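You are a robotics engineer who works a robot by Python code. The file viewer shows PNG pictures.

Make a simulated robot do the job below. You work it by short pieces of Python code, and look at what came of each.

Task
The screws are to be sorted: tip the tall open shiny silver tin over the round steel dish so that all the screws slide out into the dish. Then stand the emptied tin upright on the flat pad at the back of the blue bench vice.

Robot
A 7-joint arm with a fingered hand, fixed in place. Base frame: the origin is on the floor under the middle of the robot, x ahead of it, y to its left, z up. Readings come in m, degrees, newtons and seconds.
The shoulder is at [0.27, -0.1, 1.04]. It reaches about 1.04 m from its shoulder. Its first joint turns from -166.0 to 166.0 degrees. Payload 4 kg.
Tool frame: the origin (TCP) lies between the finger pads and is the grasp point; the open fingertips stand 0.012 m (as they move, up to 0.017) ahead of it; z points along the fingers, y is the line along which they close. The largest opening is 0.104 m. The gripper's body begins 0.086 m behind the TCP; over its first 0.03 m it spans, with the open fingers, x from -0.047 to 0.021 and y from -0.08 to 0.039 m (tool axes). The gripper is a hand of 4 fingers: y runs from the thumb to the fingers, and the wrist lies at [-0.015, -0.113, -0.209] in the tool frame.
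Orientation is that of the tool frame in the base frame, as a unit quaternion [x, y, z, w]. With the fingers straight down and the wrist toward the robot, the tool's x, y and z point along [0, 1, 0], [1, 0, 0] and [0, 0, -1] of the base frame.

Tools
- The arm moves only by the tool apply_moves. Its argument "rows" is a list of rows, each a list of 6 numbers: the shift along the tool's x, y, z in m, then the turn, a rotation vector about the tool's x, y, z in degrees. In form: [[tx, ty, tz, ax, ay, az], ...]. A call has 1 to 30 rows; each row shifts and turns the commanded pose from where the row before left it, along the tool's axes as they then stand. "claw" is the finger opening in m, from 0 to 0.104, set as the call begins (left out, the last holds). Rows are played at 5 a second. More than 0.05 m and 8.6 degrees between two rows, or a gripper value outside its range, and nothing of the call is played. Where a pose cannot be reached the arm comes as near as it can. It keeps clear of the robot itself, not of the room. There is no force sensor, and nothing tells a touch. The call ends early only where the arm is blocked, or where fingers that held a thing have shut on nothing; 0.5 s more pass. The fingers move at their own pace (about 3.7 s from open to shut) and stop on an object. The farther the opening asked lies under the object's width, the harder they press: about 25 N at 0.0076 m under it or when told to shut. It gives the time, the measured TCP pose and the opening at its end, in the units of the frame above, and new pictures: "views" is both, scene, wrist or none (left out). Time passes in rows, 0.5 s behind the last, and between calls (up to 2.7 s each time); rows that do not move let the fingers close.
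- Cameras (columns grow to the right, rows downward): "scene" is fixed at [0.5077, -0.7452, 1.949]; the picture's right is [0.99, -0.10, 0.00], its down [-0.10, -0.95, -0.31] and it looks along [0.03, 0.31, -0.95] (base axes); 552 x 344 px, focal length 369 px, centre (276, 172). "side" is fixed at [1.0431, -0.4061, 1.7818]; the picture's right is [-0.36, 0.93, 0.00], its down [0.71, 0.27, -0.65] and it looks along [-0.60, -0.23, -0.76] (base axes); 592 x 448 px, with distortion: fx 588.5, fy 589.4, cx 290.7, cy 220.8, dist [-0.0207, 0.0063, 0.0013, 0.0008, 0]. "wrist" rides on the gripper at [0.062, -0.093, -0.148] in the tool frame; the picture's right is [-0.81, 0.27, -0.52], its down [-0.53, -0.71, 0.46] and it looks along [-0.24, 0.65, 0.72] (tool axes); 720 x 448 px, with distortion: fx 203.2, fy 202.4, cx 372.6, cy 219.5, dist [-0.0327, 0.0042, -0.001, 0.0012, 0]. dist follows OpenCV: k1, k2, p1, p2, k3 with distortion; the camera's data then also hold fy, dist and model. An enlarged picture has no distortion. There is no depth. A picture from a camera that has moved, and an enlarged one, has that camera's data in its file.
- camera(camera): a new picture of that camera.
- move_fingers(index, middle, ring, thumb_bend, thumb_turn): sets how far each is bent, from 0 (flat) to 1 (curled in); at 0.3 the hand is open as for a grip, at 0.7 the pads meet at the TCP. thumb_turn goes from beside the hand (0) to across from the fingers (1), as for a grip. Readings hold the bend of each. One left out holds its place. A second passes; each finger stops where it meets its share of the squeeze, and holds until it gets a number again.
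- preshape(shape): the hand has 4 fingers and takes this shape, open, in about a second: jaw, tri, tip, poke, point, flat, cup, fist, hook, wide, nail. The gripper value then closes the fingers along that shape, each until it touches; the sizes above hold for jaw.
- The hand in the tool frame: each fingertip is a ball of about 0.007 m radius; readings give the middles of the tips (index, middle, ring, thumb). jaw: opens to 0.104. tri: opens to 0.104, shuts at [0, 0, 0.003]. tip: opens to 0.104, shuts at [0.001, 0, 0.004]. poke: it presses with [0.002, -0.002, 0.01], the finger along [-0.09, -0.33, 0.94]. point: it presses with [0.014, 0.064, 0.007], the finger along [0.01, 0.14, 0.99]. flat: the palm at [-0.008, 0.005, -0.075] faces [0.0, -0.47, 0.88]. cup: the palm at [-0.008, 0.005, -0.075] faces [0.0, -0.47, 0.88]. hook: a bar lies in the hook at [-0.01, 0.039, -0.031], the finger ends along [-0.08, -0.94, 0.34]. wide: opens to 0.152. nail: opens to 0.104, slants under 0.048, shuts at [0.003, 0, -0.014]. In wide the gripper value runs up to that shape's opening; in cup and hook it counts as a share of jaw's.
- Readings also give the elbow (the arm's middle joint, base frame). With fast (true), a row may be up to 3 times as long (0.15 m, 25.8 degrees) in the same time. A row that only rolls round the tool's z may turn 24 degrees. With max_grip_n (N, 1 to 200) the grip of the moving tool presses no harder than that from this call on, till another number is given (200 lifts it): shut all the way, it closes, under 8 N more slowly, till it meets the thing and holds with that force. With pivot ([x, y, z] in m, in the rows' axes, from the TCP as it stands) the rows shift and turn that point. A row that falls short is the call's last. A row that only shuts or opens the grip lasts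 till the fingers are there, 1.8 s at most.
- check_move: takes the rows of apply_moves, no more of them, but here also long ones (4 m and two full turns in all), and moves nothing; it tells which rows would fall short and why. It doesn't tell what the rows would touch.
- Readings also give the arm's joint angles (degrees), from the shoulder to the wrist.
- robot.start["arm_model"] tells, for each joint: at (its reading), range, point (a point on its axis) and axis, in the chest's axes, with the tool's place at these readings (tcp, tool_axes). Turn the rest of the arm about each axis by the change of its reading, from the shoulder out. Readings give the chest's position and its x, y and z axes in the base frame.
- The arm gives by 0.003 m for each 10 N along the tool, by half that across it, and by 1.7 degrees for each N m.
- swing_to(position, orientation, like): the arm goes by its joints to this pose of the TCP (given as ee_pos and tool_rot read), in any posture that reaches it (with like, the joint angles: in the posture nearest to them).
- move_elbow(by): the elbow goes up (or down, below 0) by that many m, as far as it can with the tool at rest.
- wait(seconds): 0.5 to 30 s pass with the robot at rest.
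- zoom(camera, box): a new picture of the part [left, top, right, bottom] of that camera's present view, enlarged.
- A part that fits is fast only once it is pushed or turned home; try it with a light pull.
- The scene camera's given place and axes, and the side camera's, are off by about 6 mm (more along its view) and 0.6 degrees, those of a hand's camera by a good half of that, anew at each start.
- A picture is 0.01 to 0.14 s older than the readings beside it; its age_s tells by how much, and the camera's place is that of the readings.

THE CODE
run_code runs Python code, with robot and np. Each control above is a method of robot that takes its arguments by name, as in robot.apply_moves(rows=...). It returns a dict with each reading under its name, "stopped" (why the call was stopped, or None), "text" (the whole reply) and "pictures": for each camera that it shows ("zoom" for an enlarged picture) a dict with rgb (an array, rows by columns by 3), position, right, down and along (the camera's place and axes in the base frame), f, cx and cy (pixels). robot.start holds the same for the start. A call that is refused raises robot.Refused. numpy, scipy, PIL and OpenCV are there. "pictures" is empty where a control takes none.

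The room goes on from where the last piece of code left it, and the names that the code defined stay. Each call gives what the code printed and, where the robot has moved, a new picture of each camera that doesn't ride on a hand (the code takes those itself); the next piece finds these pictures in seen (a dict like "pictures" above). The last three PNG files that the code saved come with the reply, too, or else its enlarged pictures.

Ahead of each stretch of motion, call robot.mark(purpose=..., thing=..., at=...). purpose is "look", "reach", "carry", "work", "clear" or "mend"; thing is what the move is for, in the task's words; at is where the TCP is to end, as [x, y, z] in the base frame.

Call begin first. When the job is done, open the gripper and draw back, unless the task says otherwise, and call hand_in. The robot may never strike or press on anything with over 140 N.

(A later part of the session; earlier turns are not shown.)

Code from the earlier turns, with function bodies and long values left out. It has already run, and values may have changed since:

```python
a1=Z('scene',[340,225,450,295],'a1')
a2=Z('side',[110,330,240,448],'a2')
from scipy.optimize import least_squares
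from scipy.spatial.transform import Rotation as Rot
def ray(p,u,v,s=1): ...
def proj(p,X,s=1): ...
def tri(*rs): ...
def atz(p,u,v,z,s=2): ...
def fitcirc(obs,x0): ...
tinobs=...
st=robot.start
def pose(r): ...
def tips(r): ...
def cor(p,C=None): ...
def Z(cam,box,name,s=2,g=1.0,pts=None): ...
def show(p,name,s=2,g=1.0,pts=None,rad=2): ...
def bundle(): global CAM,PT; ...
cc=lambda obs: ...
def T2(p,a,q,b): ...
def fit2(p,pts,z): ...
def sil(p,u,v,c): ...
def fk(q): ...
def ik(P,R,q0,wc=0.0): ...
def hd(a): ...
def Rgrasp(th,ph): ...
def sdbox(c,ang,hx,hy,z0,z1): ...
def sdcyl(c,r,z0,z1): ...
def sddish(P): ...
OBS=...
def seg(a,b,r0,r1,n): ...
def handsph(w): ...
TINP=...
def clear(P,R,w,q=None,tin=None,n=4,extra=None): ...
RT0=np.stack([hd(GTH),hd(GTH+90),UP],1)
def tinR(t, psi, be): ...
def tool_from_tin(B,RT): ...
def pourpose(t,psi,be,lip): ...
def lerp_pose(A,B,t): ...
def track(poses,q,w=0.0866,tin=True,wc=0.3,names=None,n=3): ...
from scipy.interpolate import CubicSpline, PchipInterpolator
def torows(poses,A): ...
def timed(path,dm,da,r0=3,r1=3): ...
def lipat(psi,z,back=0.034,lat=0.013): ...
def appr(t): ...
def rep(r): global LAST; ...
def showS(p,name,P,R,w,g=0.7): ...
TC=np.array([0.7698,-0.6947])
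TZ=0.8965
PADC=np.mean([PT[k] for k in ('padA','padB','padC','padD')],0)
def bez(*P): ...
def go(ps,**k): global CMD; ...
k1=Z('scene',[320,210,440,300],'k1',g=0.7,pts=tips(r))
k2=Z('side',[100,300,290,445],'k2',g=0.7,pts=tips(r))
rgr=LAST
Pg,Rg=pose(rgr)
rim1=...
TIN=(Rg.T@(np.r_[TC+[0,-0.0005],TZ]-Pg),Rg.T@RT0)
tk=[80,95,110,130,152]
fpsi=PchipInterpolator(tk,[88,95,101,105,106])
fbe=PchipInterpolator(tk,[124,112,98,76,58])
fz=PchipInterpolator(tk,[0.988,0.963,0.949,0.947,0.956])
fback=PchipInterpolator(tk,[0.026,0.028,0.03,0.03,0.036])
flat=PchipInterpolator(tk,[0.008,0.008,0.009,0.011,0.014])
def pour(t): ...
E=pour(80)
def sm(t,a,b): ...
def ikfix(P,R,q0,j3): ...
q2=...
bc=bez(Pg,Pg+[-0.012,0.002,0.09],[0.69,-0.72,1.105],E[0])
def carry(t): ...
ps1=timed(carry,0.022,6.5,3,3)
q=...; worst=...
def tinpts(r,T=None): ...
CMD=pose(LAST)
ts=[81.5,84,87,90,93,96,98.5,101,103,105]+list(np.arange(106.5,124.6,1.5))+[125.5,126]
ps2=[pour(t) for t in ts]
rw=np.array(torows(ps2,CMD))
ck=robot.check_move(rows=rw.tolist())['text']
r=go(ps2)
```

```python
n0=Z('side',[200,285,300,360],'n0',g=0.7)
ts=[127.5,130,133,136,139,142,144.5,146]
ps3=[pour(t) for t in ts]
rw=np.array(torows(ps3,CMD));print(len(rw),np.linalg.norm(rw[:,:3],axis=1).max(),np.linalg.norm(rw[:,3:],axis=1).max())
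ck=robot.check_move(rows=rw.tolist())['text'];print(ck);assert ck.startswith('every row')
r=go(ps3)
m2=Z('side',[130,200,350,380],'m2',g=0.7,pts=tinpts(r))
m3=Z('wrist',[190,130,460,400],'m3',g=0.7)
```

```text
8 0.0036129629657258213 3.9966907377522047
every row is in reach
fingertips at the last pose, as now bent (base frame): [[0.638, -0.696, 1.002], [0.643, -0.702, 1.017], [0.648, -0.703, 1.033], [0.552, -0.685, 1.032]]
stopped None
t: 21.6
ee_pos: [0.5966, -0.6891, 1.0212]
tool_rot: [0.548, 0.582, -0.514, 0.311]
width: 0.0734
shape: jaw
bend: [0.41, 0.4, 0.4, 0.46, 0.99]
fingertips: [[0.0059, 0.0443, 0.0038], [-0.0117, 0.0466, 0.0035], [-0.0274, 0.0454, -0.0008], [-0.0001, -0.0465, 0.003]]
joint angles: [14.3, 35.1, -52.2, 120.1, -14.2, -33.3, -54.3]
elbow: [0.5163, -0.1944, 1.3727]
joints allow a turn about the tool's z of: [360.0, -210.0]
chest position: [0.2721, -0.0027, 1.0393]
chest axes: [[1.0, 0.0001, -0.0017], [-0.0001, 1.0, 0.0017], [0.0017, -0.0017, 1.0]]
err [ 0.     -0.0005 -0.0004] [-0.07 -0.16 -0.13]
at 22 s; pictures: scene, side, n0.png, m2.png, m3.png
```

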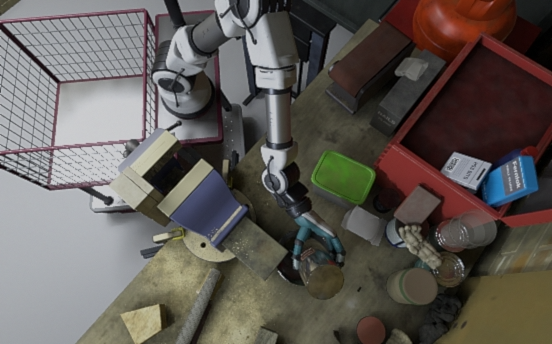

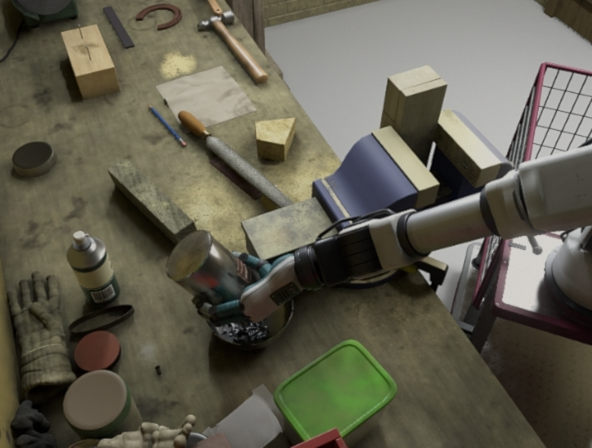

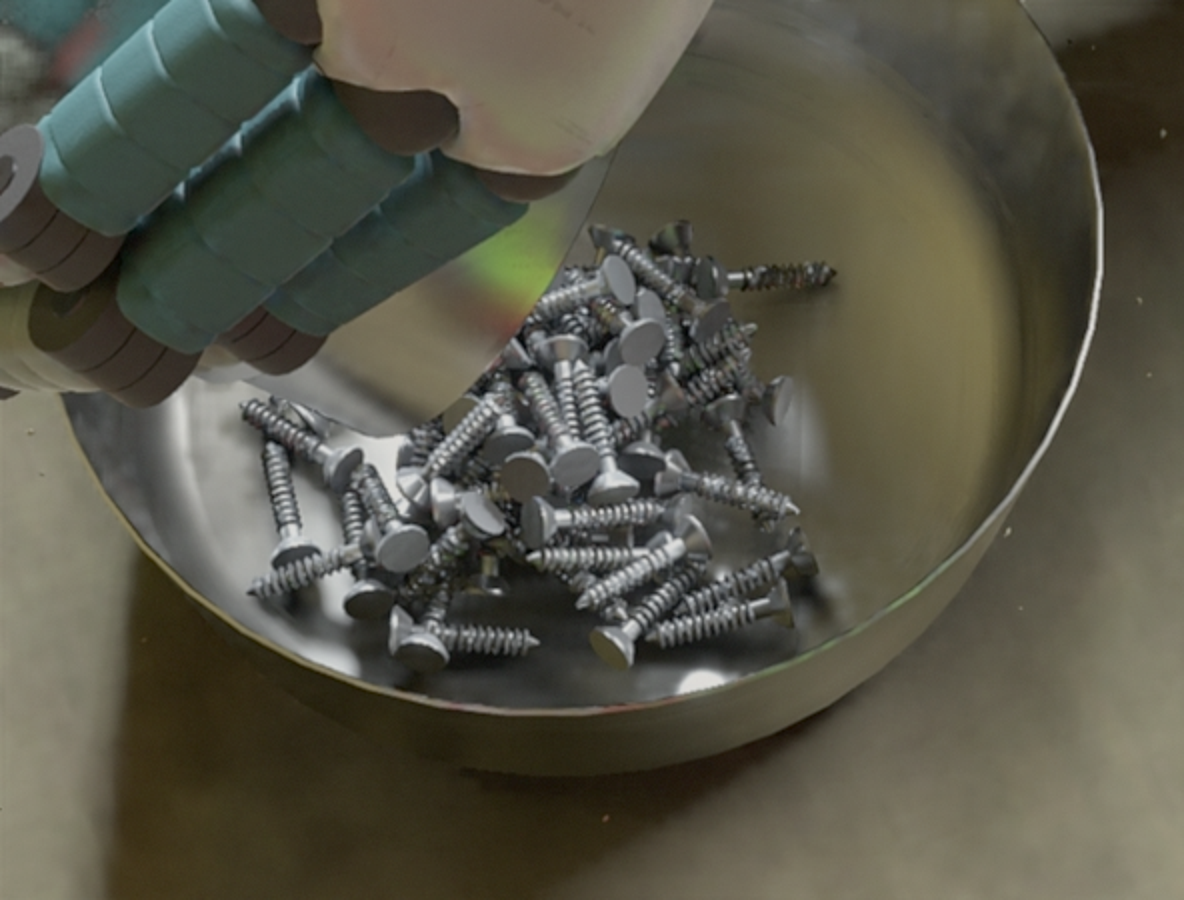

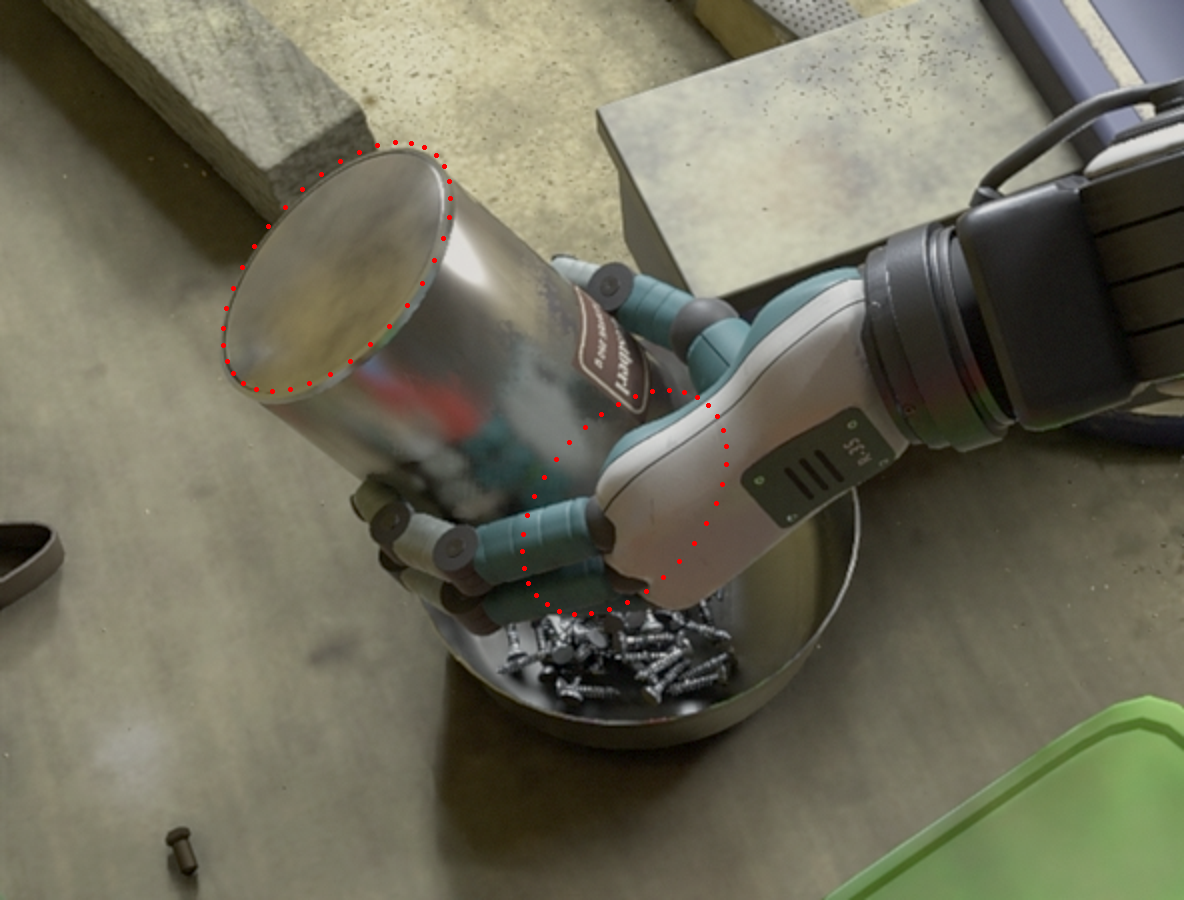

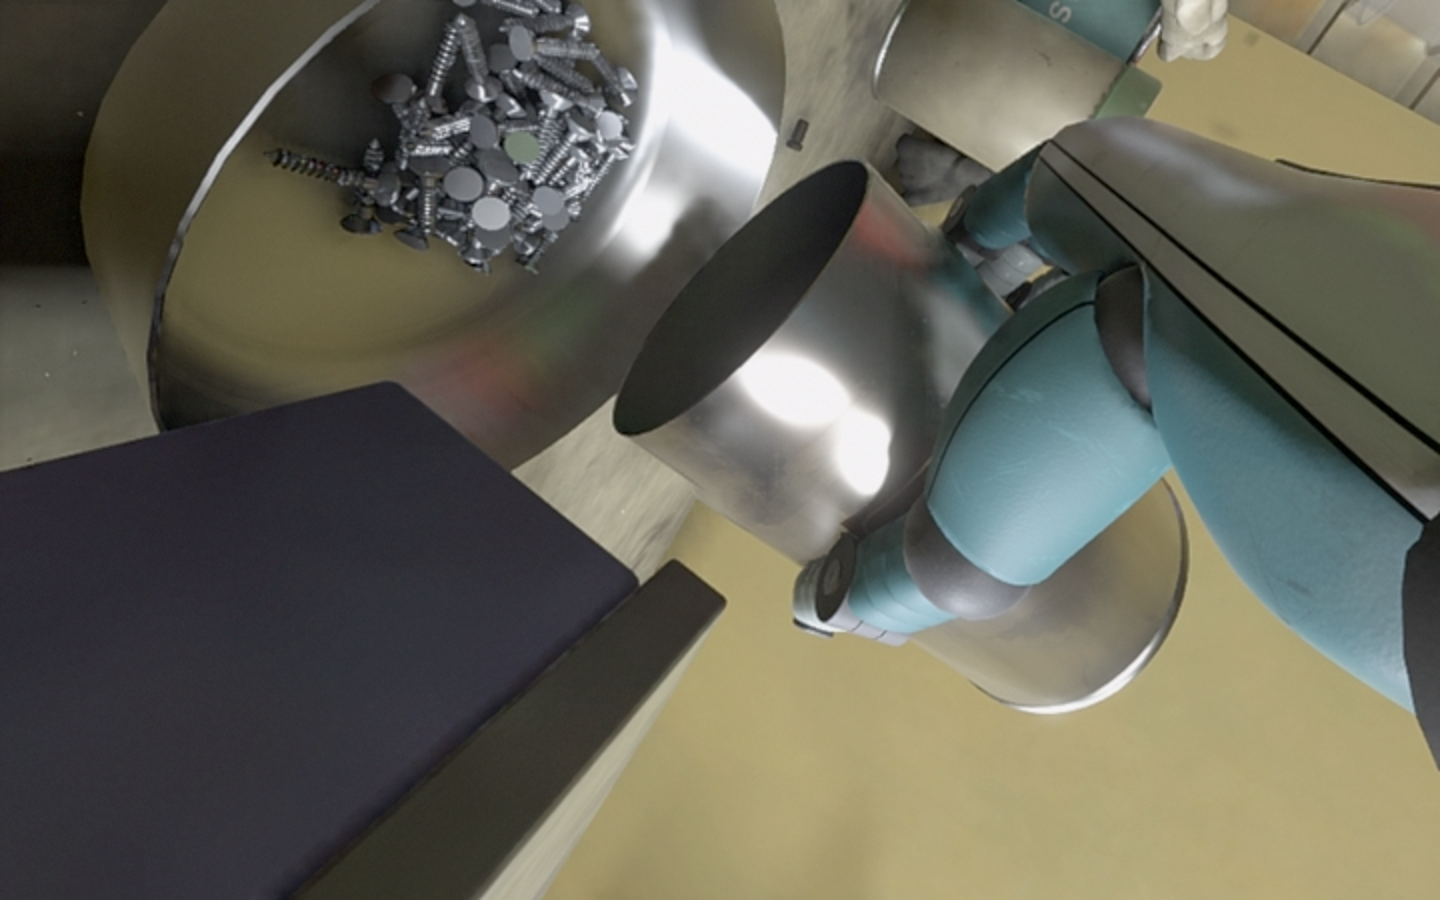

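```python
CMD=pose(LAST); A=CMD; qn=np.array(LAST['joint angles'])
PLC=PADC+0.004*hd(-45)
def place(th,dz): return tool_from_tin(PLC+[0,0,dz],Rot.from_euler('z',th,degrees=True).as_matrix())
for th in (-45,-55,-65):
    p=place(th,0);q,e=ik(*p,np.array([45,15,-15,130,40,-50,50.]));print(th,q.round(0),round(e,2),clear(*p,0.104,q,n=4))
PTH=-55;H=place(PTH,0.018)
print(Rot.from_matrix(H[1]@A[1].T).as_rotvec(degrees=True),A[1]@[0,.6,.8])
bb=bez(A[0],A[0]+[0.012,-0.008,0.12],[0.55,-0.67,1.19],H[0]+[0.005,0,0.04],H[0])
def back(t):
    x=np.clip((t-0.04)/0.88,0,1); return bb(t),lerp_pose(A,H,0.5*x+0.5*x*x*(3-2*x))[1]
ps4=timed(back,0.025,7.8,2,2);print(len(ps4));q=qn
SC=cor(m2)['position']
for p in ps4:
    q,e=ik(*p,q);a=p[1]@TIN[1][:,2];v=SC-p[0];v/=np.linalg.norm(v)
    print(round(np.degrees(np.arccos(min(1,a[2])))),round(np.degrees(np.arctan2(a[1],a[0]))),'cam',round(np.degrees(np.arccos(a@v))),p[0].round(3),q.round(0),clear(*p,0.08,q,TIN,n=3))
print(robot.check_move(rows=torows(ps4[:30],CMD))['text'])
```

```text
-45 [ 55.  12. -15. 141.  17. -51.  76.] 0.01 [(-0.024, 'hand-vice2'), (-0.004, 'arm-vice2'), (0.018, 'hand-vice1'), (0.048, 'hand-pad')]
-55 [ 48.  13. -15. 139.  37. -53.  67.] 0.0 [(-0.016, 'hand-vice2'), (0.018, 'hand-vice1'), (0.023, 'arm-vice2'), (0.048, 'hand-pad')]
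-65 [ 43.  15. -14. 136.  56. -57.  59.] 0.0 [(0.004, 'hand-vice2'), (0.018, 'hand-vice1'), (0.047, 'hand-pad'), (0.049, 'arm-vice2')]
[-34.0467 166.5356  51.6684] [ 0.4135 -0.8288 -0.377 ]
27
146 106 cam 126 [ 0.597 -0.69   1.029] [ 14.  35. -52. 119. -15. -32. -54.] [(0.014, 'tin-pad'), (0.028, 'hand-pad'), (0.036, 'tin-dish')]
146 108 cam 126 [ 0.598 -0.69   1.045] [ 14.  33. -53. 119. -16. -30. -55.] [(0.014, 'tin-pad'), (0.043, 'hand-pad'), (0.046, 'hand-vice1')]
145 118 cam 129 [ 0.597 -0.69   1.066] [ 12.  31. -55. 117. -20. -25. -58.] [(0.02, 'tin-pad'), (0.05, 'hand-vice1'), (0.065, 'hand-pad')]
142 129 cam 132 [ 0.595 -0.69   1.083] [ 10.  29. -56. 116. -24. -21. -62.] [(0.035, 'tin-pad'), (0.056, 'hand-vice1'), (0.071, 'hand-vice2')]
138 138 cam 135 [ 0.592 -0.688  1.097] [  8.  28. -58. 115. -28. -17. -65.] [(0.048, 'tin-pad'), (0.065, 'hand-vice1'), (0.07, 'hand-vice2')]
134 146 cam 137 [ 0.588 -0.687  1.108] [  7.  27. -59. 115. -32. -13. -69.] [(0.055, 'tin-pad'), (0.072, 'hand-vice2'), (0.076, 'hand-vice1')]
128 153 cam 138 [ 0.583 -0.685  1.118] [  5.  27. -61. 115. -36. -10. -73.] [(0.051, 'tin-pad'), (0.077, 'hand-vice2'), (0.089, 'hand-pad')]
123 158 cam 138 [ 0.578 -0.683  1.126] [  4.  26. -62. 115. -40.  -8. -76.] [(0.051, 'tin-pad'), (0.082, 'hand-pad'), (0.084, 'hand-vice2')]
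116 162 cam 136 [ 0.573 -0.681  1.133] [  2.  26. -64. 115. -43.  -5. -80.] [(0.057, 'tin-pad'), (0.075, 'hand-pad'), (0.092, 'hand-vice2')]
110 166 cam 134 [ 0.567 -0.679  1.139] [  0.  26. -66. 115. -47.  -3. -84.] [(0.065, 'tin-pad'), (0.069, 'hand-pad'), (0.101, 'hand-vice2')]
103 169 cam 131 [ 0.561 -0.676  1.144] [ -1.  26. -68. 116. -50.  -2. -87.] [(0.066, 'hand-pad'), (0.074, 'tin-pad'), (0.109, 'hand-vice2')]
96 172 cam 127 [ 0.555 -0.674  1.148] [ -3.  26. -71. 116. -54.  -1. -91.] [(0.065, 'hand-pad'), (0.083, 'tin-pad'), (0.113, 'hand-vice1')]
90 174 cam 123 [ 0.549 -0.672  1.151] [ -6.  28. -74. 117. -57.  -0. -94.] [(0.067, 'hand-pad'), (0.091, 'tin-pad'), (0.105, 'hand-vice1')]
83 176 cam 118 [ 0.543 -0.669  1.154] [ -8.  29. -77. 118. -60.  -1. -97.] [(0.069, 'hand-pad'), (0.095, 'tin-pad'), (0.098, 'hand-vice1')]
75 178 cam 112 [ 0.536 -0.666  1.155] [ -10.   32.  -81.  119.  -63.   -2. -101.] [(0.066, 'hand-pad'), (0.092, 'hand-vice1'), (0.092, 'tin-pad')]
68 180 cam 107 [ 0.53  -0.664  1.157] [ -11.   36.  -85.  121.  -65.   -5. -104.] [(0.064, 'hand-pad'), (0.085, 'tin-pad'), (0.088, 'hand-vice1')]
61 -179 cam 101 [ 0.523 -0.661  1.157] [ -12.   41.  -89.  122.  -65.   -9. -108.] [(0.065, 'hand-pad'), (0.074, 'tin-pad'), (0.081, 'hand-vice1')]
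54 -177 cam 94 [ 0.516 -0.659  1.157] [ -12.   47.  -93.  124.  -64.  -14. -114.] [(0.061, 'tin-pad'), (0.066, 'hand-pad'), (0.073, 'hand-vice1')]
47 -176 cam 88 [ 0.509 -0.656  1.157] [ -12.   53.  -97.  125.  -62.  -19. -120.] [(0.052, 'tin-pad'), (0.067, 'hand-vice1'), (0.068, 'hand-pad')]
40 -175 cam 81 [ 0.502 -0.653  1.155] [ -11.   58. -100.  127.  -59.  -24. -127.] [(0.047, 'tin-pad'), (0.062, 'hand-vice1'), (0.07, 'hand-pad')]
32 -173 cam 75 [ 0.495 -0.65   1.153] [  -9.   63. -102.  129.  -57.  -28. -134.] [(0.043, 'tin-pad'), (0.057, 'hand-vice1'), (0.061, 'hand-vice2')]
25 -172 cam 68 [ 0.488 -0.648  1.15 ] [  -8.   69. -105.  131.  -53.  -33. -142.] [(0.04, 'tin-pad'), (0.051, 'hand-vice2'), (0.053, 'hand-vice1')]
18 -171 cam 61 [ 0.48  -0.645  1.146] [  -6.   73. -107.  133.  -50.  -38. -149.] [(0.037, 'tin-pad'), (0.04, 'hand-vice2'), (0.051, 'hand-vice1')]
11 -170 cam 54 [ 0.473 -0.642  1.141] [  -4.   78. -108.  134.  -47.  -43. -156.] [(0.029, 'hand-vice2'), (0.035, 'tin-pad'), (0.05, 'hand-vice1')]
3 -169 cam 47 [ 0.466 -0.64   1.134] [  -2.   82. -109.  136.  -43.  -48. -163.] [(0.017, 'hand-vice2'), (0.032, 'tin-pad'), (0.04, 'tin-vice1')]
0 -155 cam 43 [ 0.46  -0.638  1.125] [  -0.   85. -109.  138.  -40.  -51. -167.] [(0.006, 'hand-vice2'), (0.025, 'tin-pad'), (0.032, 'tin-vice1')]
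0 -155 cam 43 [ 0.458 -0.638  1.117] [  -0.   86. -109.  138.  -39.  -51. -167.] [(-0.002, 'hand-vice2'), (0.017, 'tin-pad'), (0.03, 'tin-vice1')]
every row is in reach
fingertips at the last pose, as now bent (base frame): [[0.425, -0.668, 1.122], [0.422, -0.665, 1.105], [0.417, -0.658, 1.091], [0.498, -0.614, 1.116]]
at 22 s; pictures: scene, side
```

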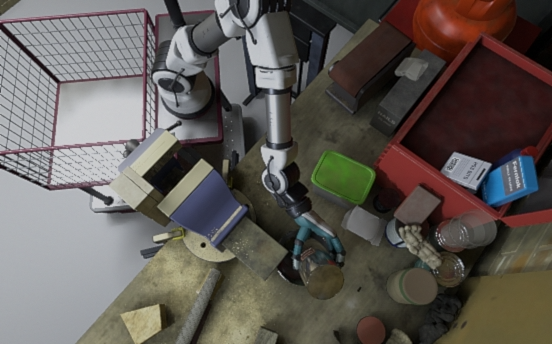

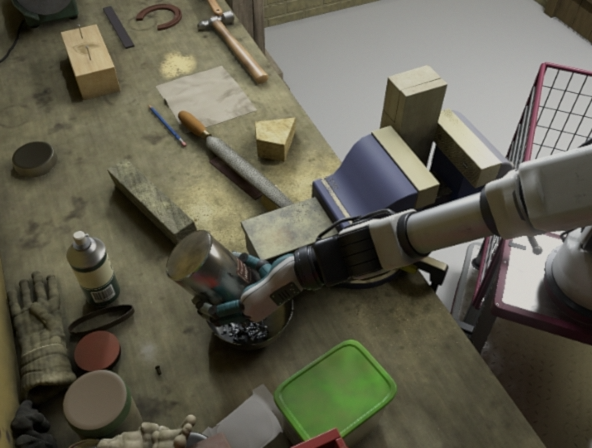

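```python
JB=(PT['jawB']+PT['jawD'])[:2]/2
OBS['vice2']=sdbox(JB-0.08*hd(-45)[:2],-45,0.1,0.08,0.9,1.10)
for i,(s,z,hw) in enumerate([(0.03,1.094,0.078),(0.05,1.082,0.074),(0.07,1.068,0.07),(0.09,1.055,0.066)]): OBS['vs%d'%i]=sdbox(JB+s*hd(-45)[:2],-45,0.01,hw,0.9,z)
PTH=-66;H=place(PTH,0.018)
p=place(PTH,0);q,e=ik(*p,np.array([45,15,-15,130,40,-50,50.]));print(q.round(0),clear(*p,0.104,q,n=5))
HB=np.stack([[0,.6,.8],np.cross([1,0,0],[0,.6,.8]),[1,0,0]],1)   # hand frame: x along hand, z index side
def toe(R): return Rot.from_matrix(R@HB).as_euler('ZYX',degrees=True)
def fre(e): return Rot.from_euler('ZYX',e,degrees=True).as_matrix()@HB.T
eA,eH=toe(A[1]),toe(H[1]);print(eA,eH)
if eA[2]>0: eA[2]-=360
PV=np.array([0.535,-0.664,1.145]); v=SC-PV;v/=np.linalg.norm(v)
o=least_squares(lambda e:np.r_[(fre(e)@TIN[1][:,2]-v)*100,(e[1]-8)*0.3],[-70,10,-45]);eV=o.x;print(eV,o.fun)
eS=PchipInterpolator([0,0.1,0.22,0.68,0.95,1],[eA,eA+[0,0,1.5],eA+[0,0,18],eV,eH+[1,0,-0.5],eH])
pS=PchipInterpolator([0,0.1,0.22,0.45,0.68,0.92,1],[A[0],A[0]+[0.002,-0.001,0.035],A[0]+[0.002,0,0.075],[0.575,-0.68,1.135],PV,H[0]+[0.008,-0.003,0.012],H[0]])
back=lambda t:(pS(t),fre(eS(t)))
ps4=timed(lambda t:back(0.68*t),0.025,8,2,2);ps5=timed(lambda t:back(0.68+0.32*t),0.025,7.5,2,2);print(len(ps4),len(ps5));q=qn
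for p in ps4+ps5:
    q,e=ik(*p,q);a=p[1]@TIN[1][:,2];v=SC-p[0];v/=np.linalg.norm(v)
    print(round(np.degrees(np.arccos(min(1,a[2])))),'cam',round(np.degrees(np.arccos(min(1,a@v)))),p[0].round(3),q.round(0),clear(*p,0.08,q,TIN,n=3))
print(robot.check_move(rows=torows((ps4+ps5)[::2]+[H,place(PTH,0)],CMD))['text'])
```

```text
[ 43.  15. -14. 135.  57. -57.  58.] [(0.015, 'hand-vs1'), (0.017, 'hand-vs3'), (0.018, 'hand-vice1'), (0.018, 'hand-vs2'), (0.02, 'hand-vs0')]
[-63.4848  22.1463 177.5813] [-103.7889   11.1982   -8.6138]
[-71.0545   8.     -50.7225] [-0.  0.  0.  0.]
21 11
146 cam 126 [ 0.597 -0.689  1.029] [ 14.  35. -52. 119. -15. -32. -54.] [(0.014, 'tin-pad'), (0.028, 'hand-pad'), (0.036, 'tin-dish')]
146 cam 125 [ 0.598 -0.69   1.045] [ 14.  33. -52. 119. -16. -30. -54.] [(0.016, 'tin-pad'), (0.042, 'hand-pad'), (0.047, 'tin-dish')]
145 cam 122 [ 0.599 -0.69   1.069] [ 14.  29. -52. 117. -16. -26. -52.] [(0.021, 'tin-pad'), (0.059, 'hand-vice1'), (0.062, 'hand-pad')]
143 cam 115 [ 0.599 -0.69   1.085] [ 16.  26. -49. 116. -16. -23. -48.] [(0.032, 'tin-pad'), (0.073, 'hand-pad'), (0.075, 'hand-vice1')]
139 cam 108 [ 0.599 -0.689  1.097] [ 18.  23. -47. 115. -15. -21. -43.] [(0.043, 'tin-pad'), (0.079, 'hand-pad'), (0.089, 'hand-vice1')]
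134 cam 101 [ 0.597 -0.688  1.106] [ 20.  21. -45. 115. -14. -19. -39.] [(0.052, 'tin-pad'), (0.082, 'hand-pad'), (0.1, 'hand-green')]
129 cam 94 [ 0.594 -0.687  1.114] [ 21.  20. -43. 115. -12. -19. -34.] [(0.061, 'tin-pad'), (0.083, 'hand-pad'), (0.106, 'hand-green')]
123 cam 87 [ 0.591 -0.686  1.12 ] [ 23.  18. -41. 115. -10. -19. -30.] [(0.069, 'tin-pad'), (0.084, 'hand-pad'), (0.113, 'hand-green')]
118 cam 80 [ 0.587 -0.684  1.125] [ 25.  17. -40. 116.  -8. -20. -25.] [(0.075, 'tin-pad'), (0.084, 'hand-pad'), (0.119, 'hand-green')]
111 cam 73 [ 0.583 -0.683  1.129] [ 26.  16. -38. 116.  -6. -22. -21.] [(0.08, 'tin-pad'), (0.084, 'hand-pad'), (0.121, 'hand-vs0')]
105 cam 66 [ 0.58  -0.682  1.132] [ 28.  15. -37. 117.  -4. -23. -15.] [(0.083, 'hand-pad'), (0.084, 'tin-pad'), (0.116, 'hand-vs0')]
98 cam 59 [ 0.576 -0.68   1.134] [ 30.  14. -35. 118.  -3. -25. -10.] [(0.083, 'hand-pad'), (0.086, 'tin-pad'), (0.11, 'hand-vs0')]
92 cam 52 [ 0.572 -0.679  1.136] [ 32.  14. -34. 119.  -2. -27.  -4.] [(0.082, 'hand-pad'), (0.085, 'tin-pad'), (0.104, 'hand-vs0')]
85 cam 45 [ 0.569 -0.677  1.138] [ 34.  13. -32. 121.  -1. -29.   2.] [(0.075, 'tin-pad'), (0.083, 'hand-pad'), (0.097, 'hand-vs0')]
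78 cam 37 [ 0.565 -0.676  1.14 ] [ 35.  13. -31. 122.  -0. -31.   9.] [(0.067, 'tin-pad'), (0.084, 'hand-pad'), (0.089, 'hand-vs0')]
71 cam 30 [ 0.56  -0.674  1.141] [ 37.  12. -30. 123.   0. -33.  15.] [(0.059, 'tin-pad'), (0.081, 'hand-vs0'), (0.083, 'arm-vs0')]
63 cam 23 [ 0.555 -0.672  1.143] [ 38.  12. -29. 125.   1. -35.  22.] [(0.052, 'tin-pad'), (0.074, 'hand-vs0'), (0.075, 'arm-vs0')]
56 cam 15 [ 0.549 -0.67   1.144] [ 40.  12. -28. 126.   2. -37.  28.] [(0.047, 'tin-pad'), (0.066, 'hand-vice2'), (0.066, 'hand-vs0')]
49 cam 8 [ 0.543 -0.667  1.145] [ 41.  11. -27. 127.   3. -39.  35.] [(0.042, 'tin-pad'), (0.058, 'hand-vice2'), (0.059, 'hand-vs0')]
44 cam 3 [ 0.538 -0.665  1.145] [ 42.  11. -26. 128.   4. -40.  39.] [(0.039, 'tin-pad'), (0.053, 'hand-vice2'), (0.055, 'arm-vice2')]
42 cam 0 [ 0.535 -0.664  1.145] [ 42.  11. -26. 129.   4. -40.  41.] [(0.038, 'tin-pad'), (0.051, 'hand-vice2'), (0.053, 'arm-vice2')]
40 cam 2 [ 0.532 -0.663  1.145] [ 42.  11. -26. 129.   5. -41.  43.] [(0.037, 'tin-pad'), (0.049, 'hand-vice2'), (0.051, 'arm-vice2')]
36 cam 6 [ 0.527 -0.661  1.145] [ 43.  10. -26. 130.   7. -41.  45.] [(0.036, 'tin-pad'), (0.046, 'hand-vice2'), (0.048, 'arm-vice2')]
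30 cam 12 [ 0.518 -0.658  1.144] [ 42.  10. -25. 131.  12. -42.  47.] [(0.034, 'tin-pad'), (0.044, 'hand-vice2'), (0.046, 'arm-vice2')]
25 cam 18 [ 0.51  -0.655  1.142] [ 41.  10. -25. 132.  19. -43.  49.] [(0.033, 'tin-pad'), (0.044, 'hand-vice2'), (0.044, 'hand-vs0')]
20 cam 23 [ 0.501 -0.653  1.141] [ 40.  10. -25. 133.  26. -44.  49.] [(0.032, 'tin-pad'), (0.043, 'hand-vice2'), (0.043, 'hand-vs0')]
15 cam 28 [ 0.493 -0.65   1.139] [ 39.  10. -25. 134.  33. -45.  50.] [(0.031, 'tin-pad'), (0.042, 'hand-vs0'), (0.043, 'hand-vice2')]
11 cam 33 [ 0.484 -0.647  1.137] [ 38.  10. -24. 134.  41. -47.  50.] [(0.03, 'tin-pad'), (0.04, 'hand-vs0'), (0.045, 'hand-vice2')]
7 cam 37 [ 0.475 -0.644  1.134] [ 36.  10. -24. 134.  48. -49.  51.] [(0.03, 'tin-pad'), (0.04, 'hand-vs0'), (0.041, 'tin-vice1')]
2 cam 41 [ 0.467 -0.642  1.13 ] [ 35.  11. -23. 134.  55. -52.  53.] [(0.029, 'tin-pad'), (0.037, 'tin-vice1'), (0.039, 'hand-vs0')]
0 cam 43 [ 0.461 -0.639  1.124] [ 35.  12. -23. 134.  59. -54.  54.] [(0.024, 'tin-pad'), (0.033, 'tin-vice1'), (0.034, 'hand-vs1')]
0 cam 43 [ 0.457 -0.638  1.117] [ 35.  13. -23. 135.  59. -54.  56.] [(0.017, 'tin-pad'), (0.028, 'hand-vs1'), (0.029, 'hand-vs0')]
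every row is in reach
fingertips at the last pose, as now bent (base frame): [[0.419, -0.661, 1.104], [0.417, -0.657, 1.087], [0.413, -0.65, 1.073], [0.502, -0.621, 1.098]]
at 22 s; pictures: scene, side
```

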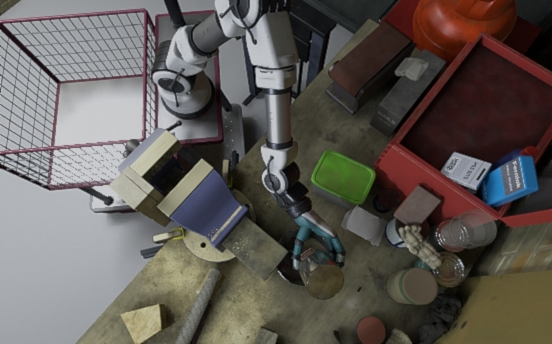

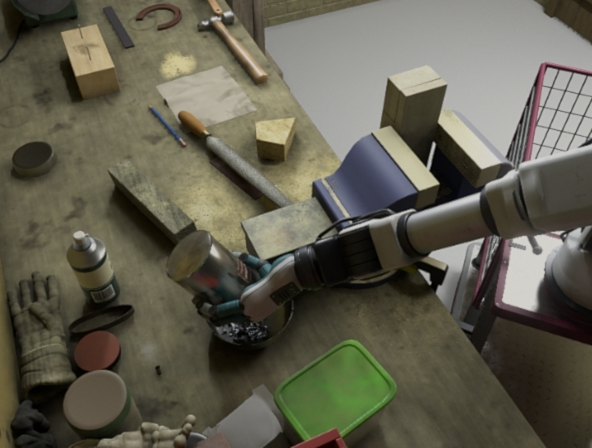

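```python
robot.mark(purpose='carry',thing='emptied tin to the flat pad of the blue bench vice',at=[float(x) for x in place(PTH,0)[0]])
r=go(ps4); rV=r
uv=proj(cor({**st['pictures']['side'],'cam':'side'}),tinpts(r)); c=uv.mean(0)
n1=Z('side',[int(c[0]-65),int(c[1]-50),int(c[0]+65),int(c[1]+50)],'n1',g=0.45,pts=tinpts(r)[36:])
n2=Z('scene',[225,205,375,315],'n2',g=0.7,pts=tinpts(r))
n3=Z('wrist',[250,130,520,400],'n3',g=0.9)
```

```text
stopped None
t: 26.2
ee_pos: [0.5354, -0.6632, 1.1456]
tool_rot: [0.887, -0.026, 0.342, 0.31]
width: 0.0735
shape: jaw
bend: [0.41, 0.4, 0.4, 0.46, 0.99]
fingertips: [[0.0059, 0.0443, 0.0038], [-0.0117, 0.0466, 0.0035], [-0.0274, 0.0454, -0.0008], [-0.0001, -0.0465, 0.003]]
joint angles: [42.3, 10.2, -25.7, 129.1, 4.7, -40.3, 40.3]
elbow: [0.3396, -0.1892, 1.4508]
joints allow a turn about the tool's z of: [40.0, -340.0]
chest position: [0.2718, -0.0027, 1.0394]
chest axes: [[1.0, 0.0, -0.0015], [0.0, 1.0, 0.0016], [0.0015, -0.0016, 1.0]]
err [0.0004 0.0008 0.0006] [-0.05  0.32 -0.2 ]
at 26 s; pictures: scene, side, n1.png, n2.png, n3.png
```

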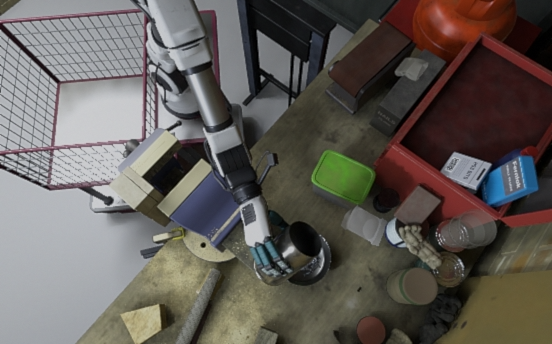

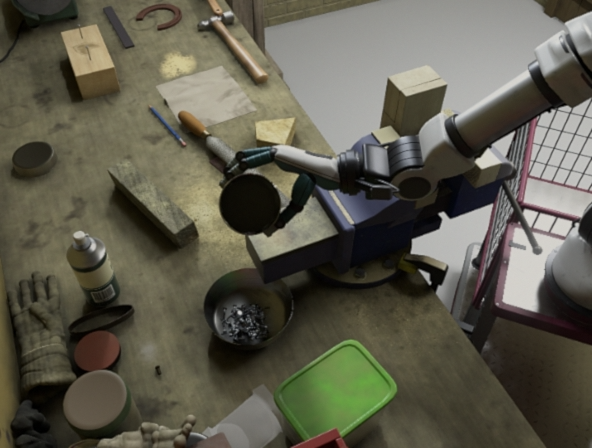

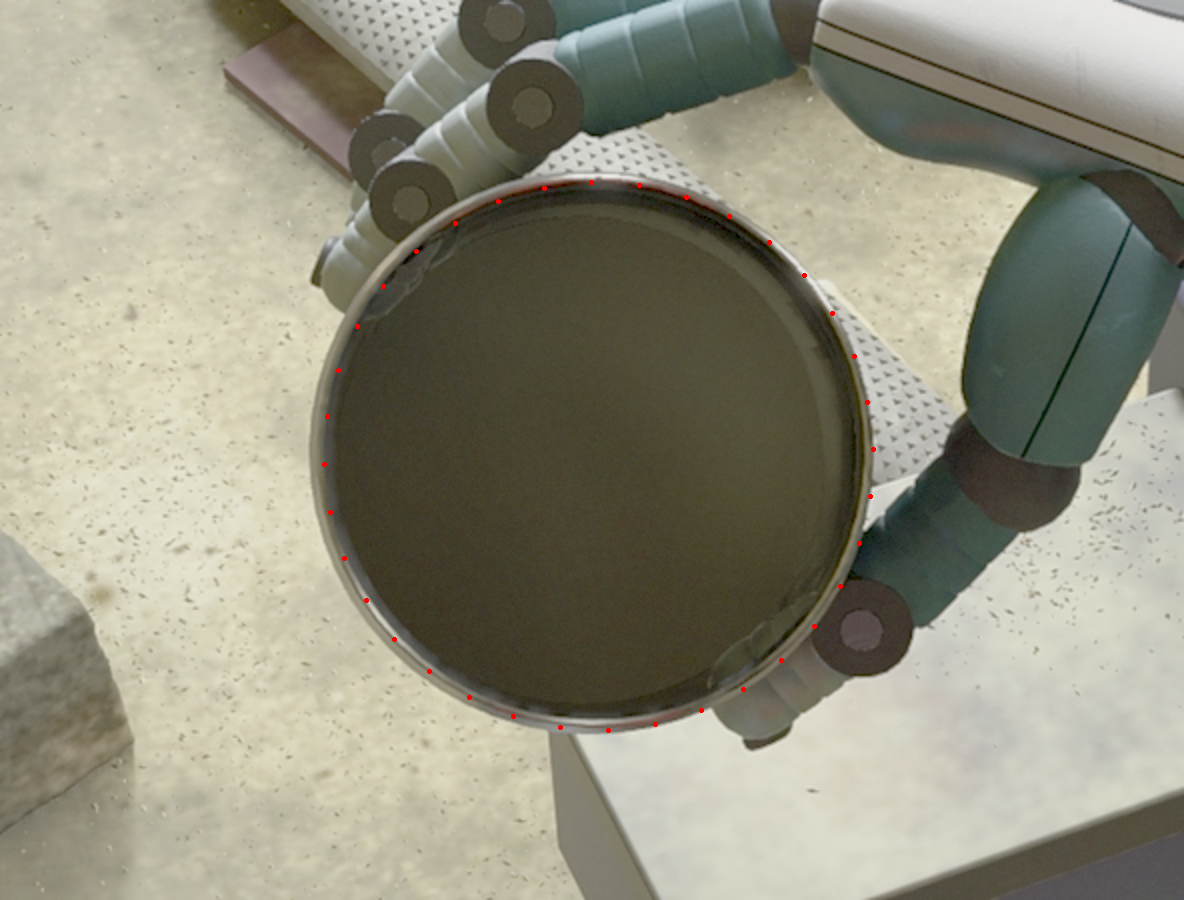

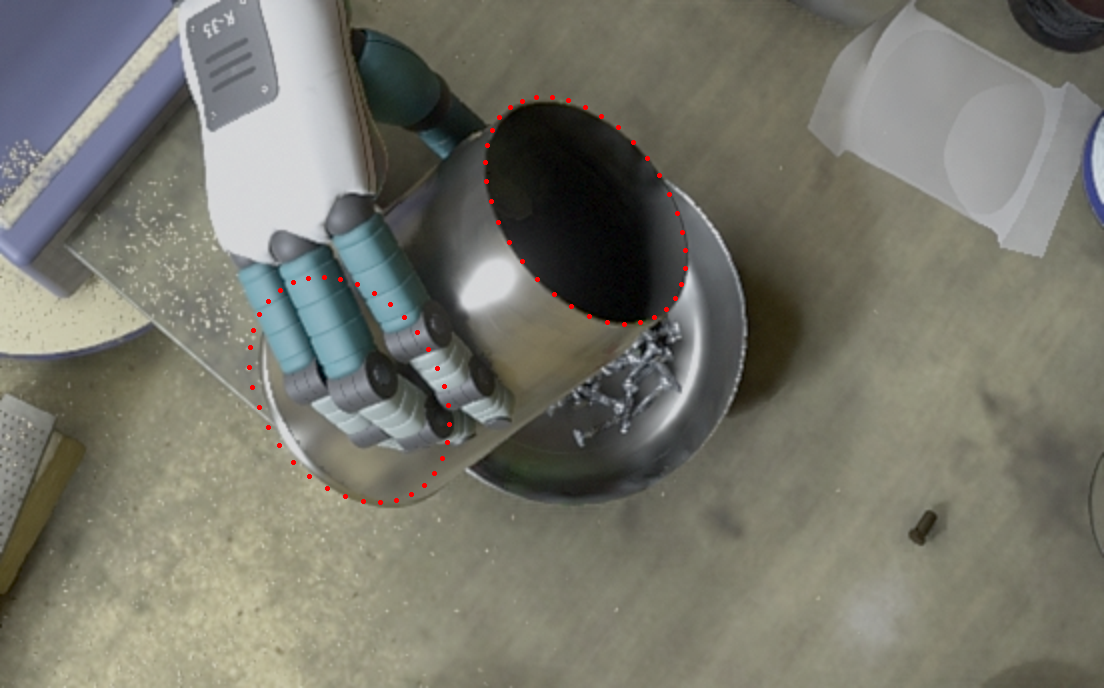

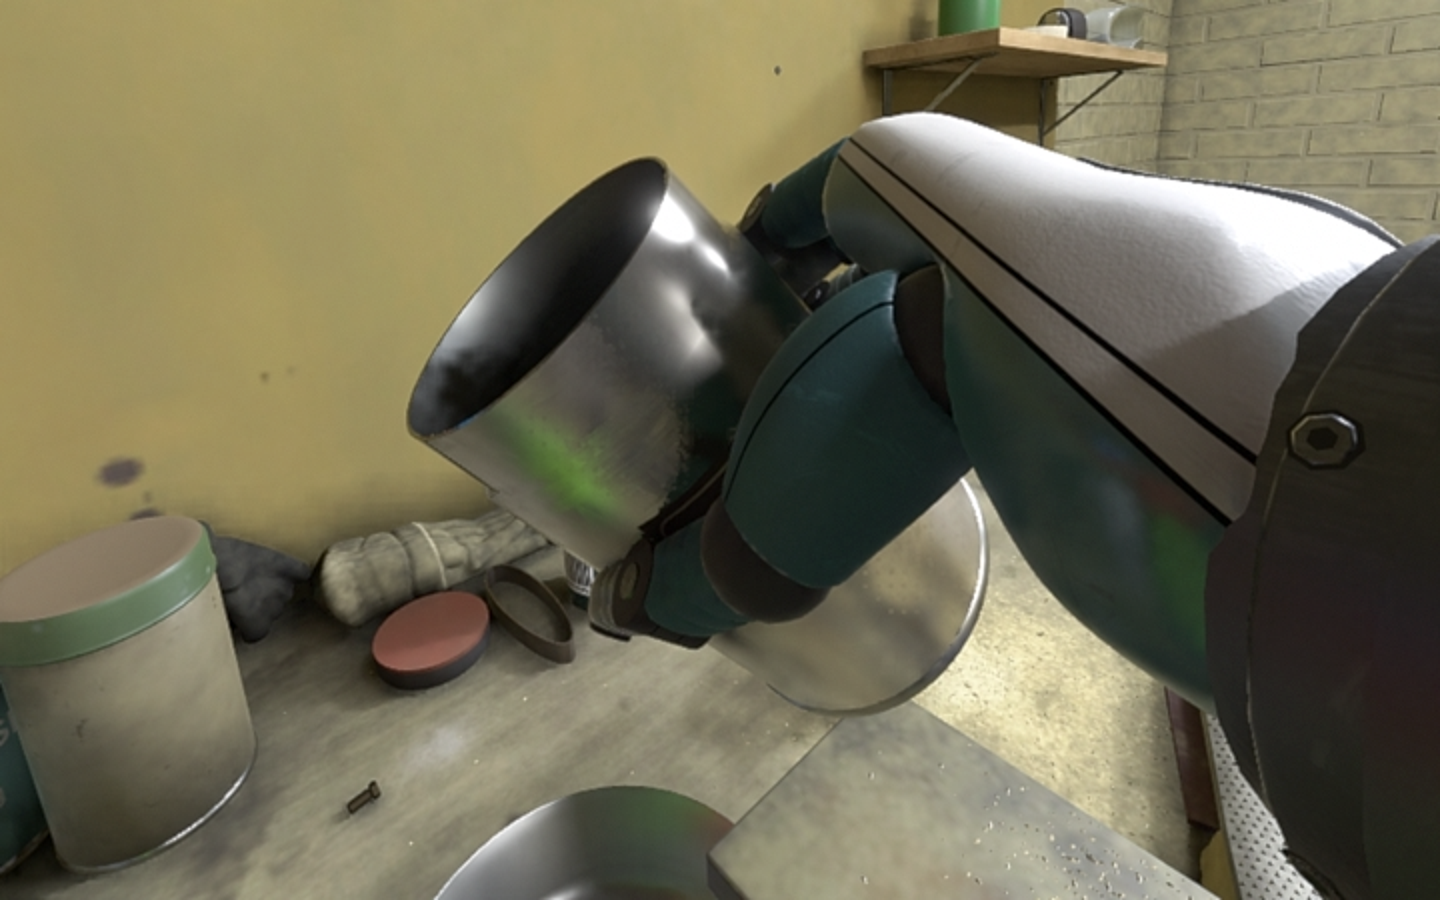

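```python
r=go(ps5); rH=r
padpts=np.array([PT[k] for k in ('padA','padB','padC','padD')])
o1=Z('side',[215,130,375,280],'o1',g=0.7,pts=np.r_[tinpts(r),padpts])
o2=Z('scene',[205,205,305,285],'o2',g=0.7,pts=np.r_[tinpts(r),padpts])
o3=Z('wrist',[250,150,560,448],'o3',g=0.9,pts=padpts)
```

```text
stopped None
t: 28.7
ee_pos: [0.4581, -0.6371, 1.1164]
tool_rot: [0.663, -0.429, 0.515, 0.335]
width: 0.0735
shape: jaw
bend: [0.41, 0.4, 0.4, 0.46, 0.99]
fingertips: [[0.0059, 0.0443, 0.0038], [-0.0117, 0.0466, 0.0035], [-0.0261, 0.0471, 0.0004], [-0.0001, -0.0465, 0.003]]
joint angles: [34.9, 12.3, -22.6, 135.2, 58.6, -54.5, 55.6]
elbow: [0.3647, -0.1845, 1.4466]
joints allow a turn about the tool's z of: [70.0, -360.0]
chest position: [0.2718, -0.0027, 1.0394]
chest axes: [[1.0, 0.0, -0.0015], [0.0, 1.0, 0.0016], [0.0015, -0.0016, 1.0]]
err [ 0.0006  0.0009 -0.0007] [0.1  0.13 0.15]
at 29 s; pictures: scene, side, o1.png, o2.png, o3.png
```

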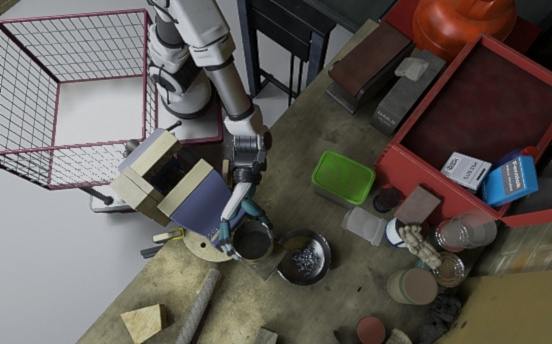

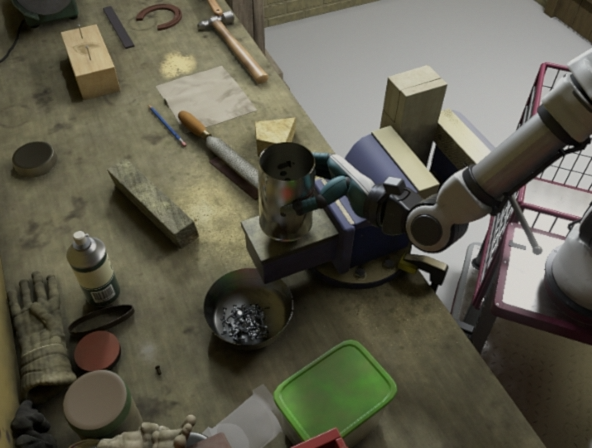

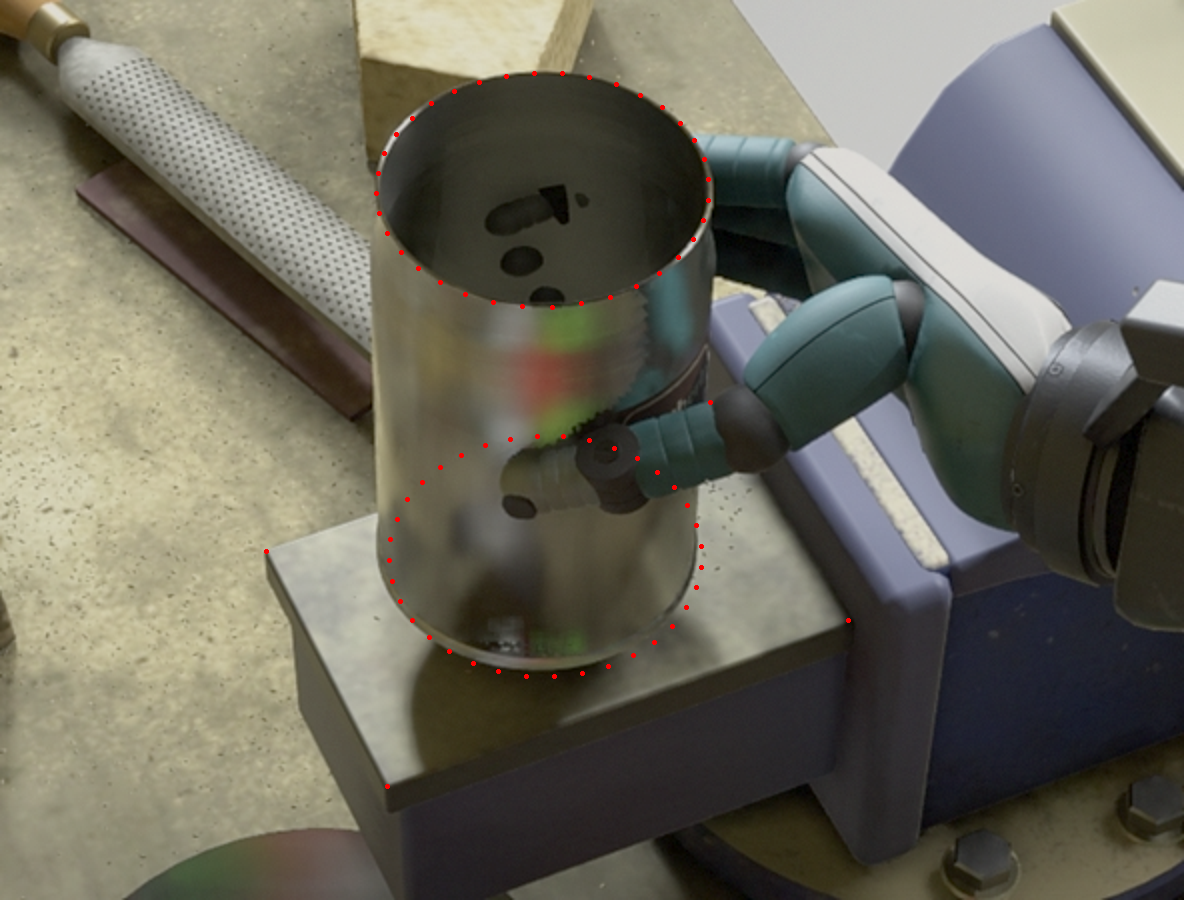

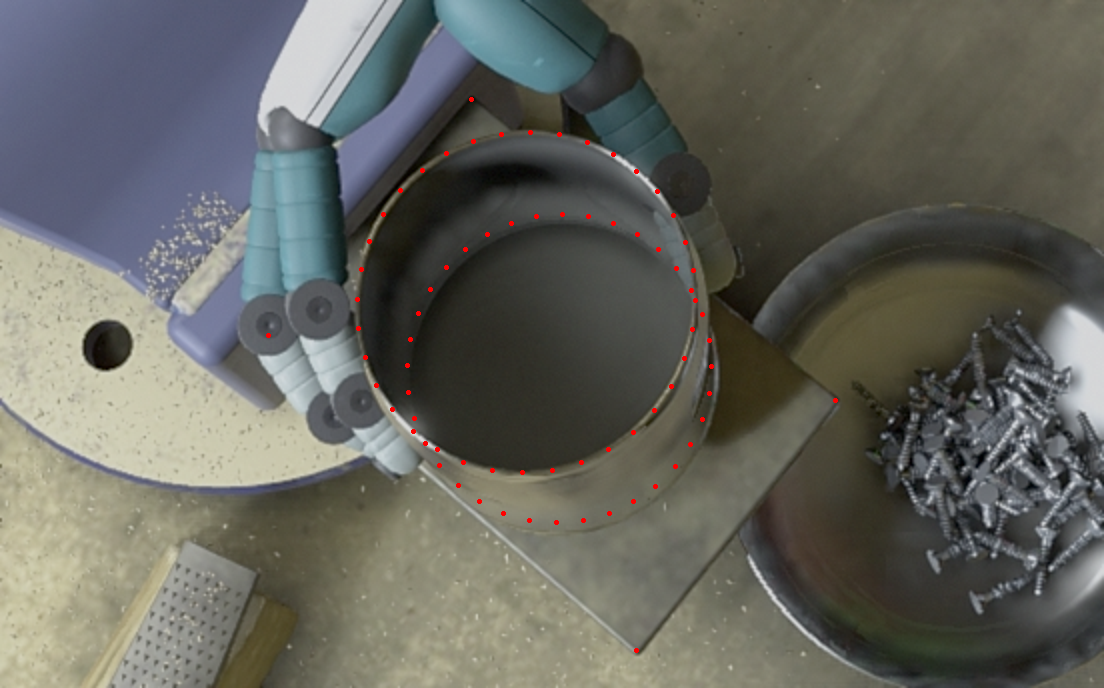

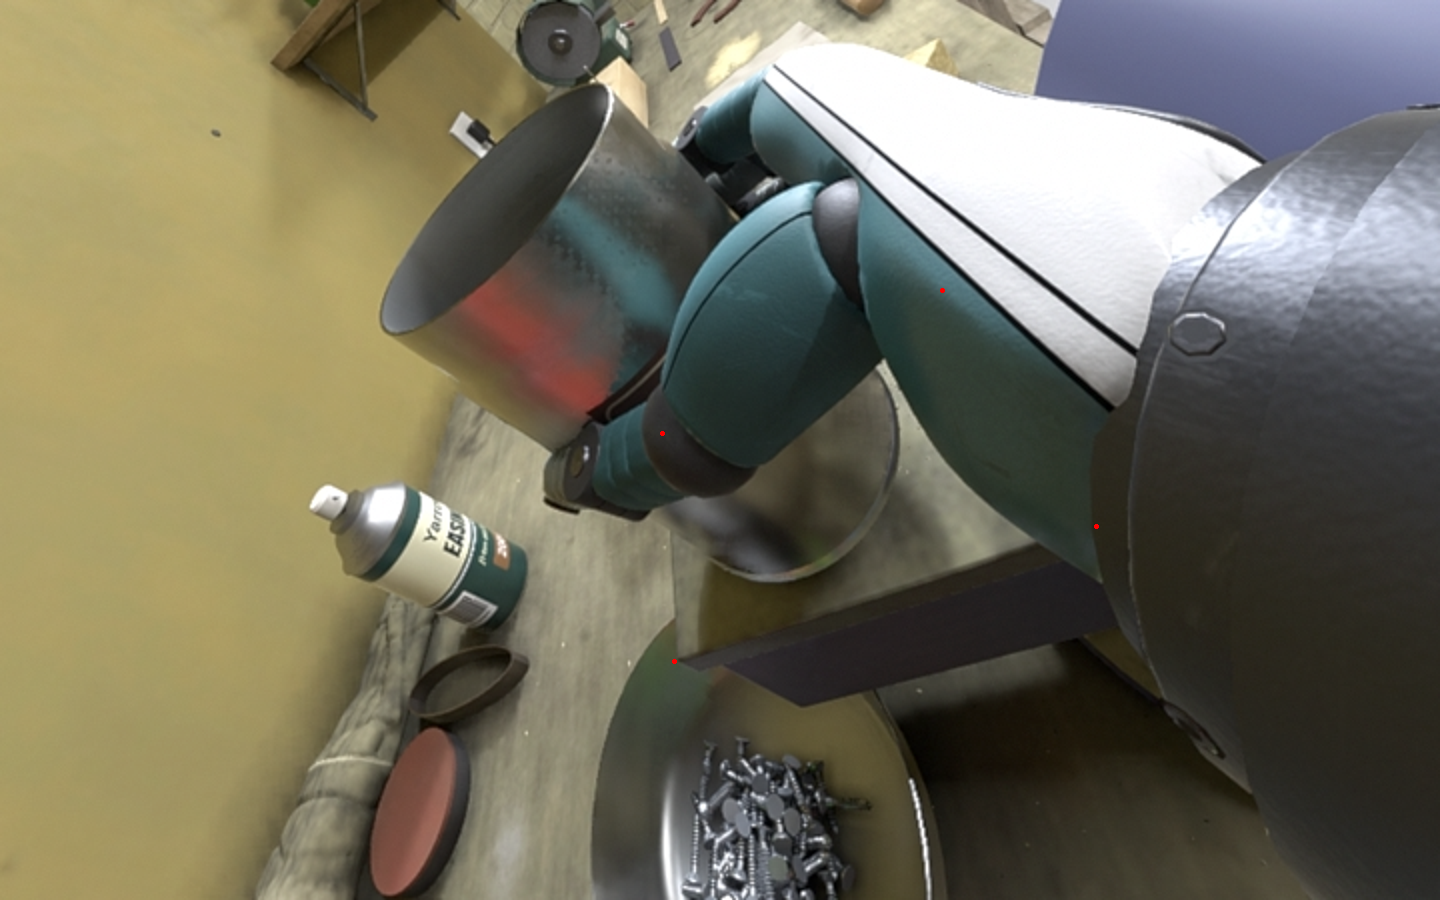

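```python
rimH=[(o1,[(376,190),(400,128),(470,84),(550,72),(650,98),(712,185),(690,245),(620,295),(540,306),(450,287),(395,243)],2),(o2,[(357,300),(400,190),(530,131),(650,182),(697,300),(650,418),(525,475),(410,427)],2)]
baseH=[(o1,[(377,548),(395,603),(450,650),(540,672),(620,657),(675,615),(697,550)],2),(o2,[(718,370),(703,440),(660,497),(600,529),(550,533),(500,520)],2)]
xr,e1_=fitcirc(cc(rimH),[.45,-.63,1.17,.04]);xb,e2_=fitcirc(cc(baseH),[.45,-.63,1.03,.04]);print(xr,e1_,xb,e2_,PLC)
base0=[(a1,[(183,370),(195,310),(230,265),(190,425),(215,475),(260,520),(320,543)],2),(a2,[(820,540),(832,610),(826,670),(800,735),(765,775)],2)]
print('base on table',fitcirc(cc(base0),[.77,-.69,.9,.04]),TZ)
```

```text
[ 0.4576 -0.6338  1.1751  0.0412] 0.00043244032624402406 [ 0.4579 -0.6356  1.0368  0.0443] 0.000649224670120345 [ 0.4568 -0.6347  1.0163]
base on table (array([ 0.7703, -0.6948,  0.8962,  0.0436]), np.float64(0.00040732416254406906)) 0.8965
at 29 s; pictures: none, as the robot has not moved
```

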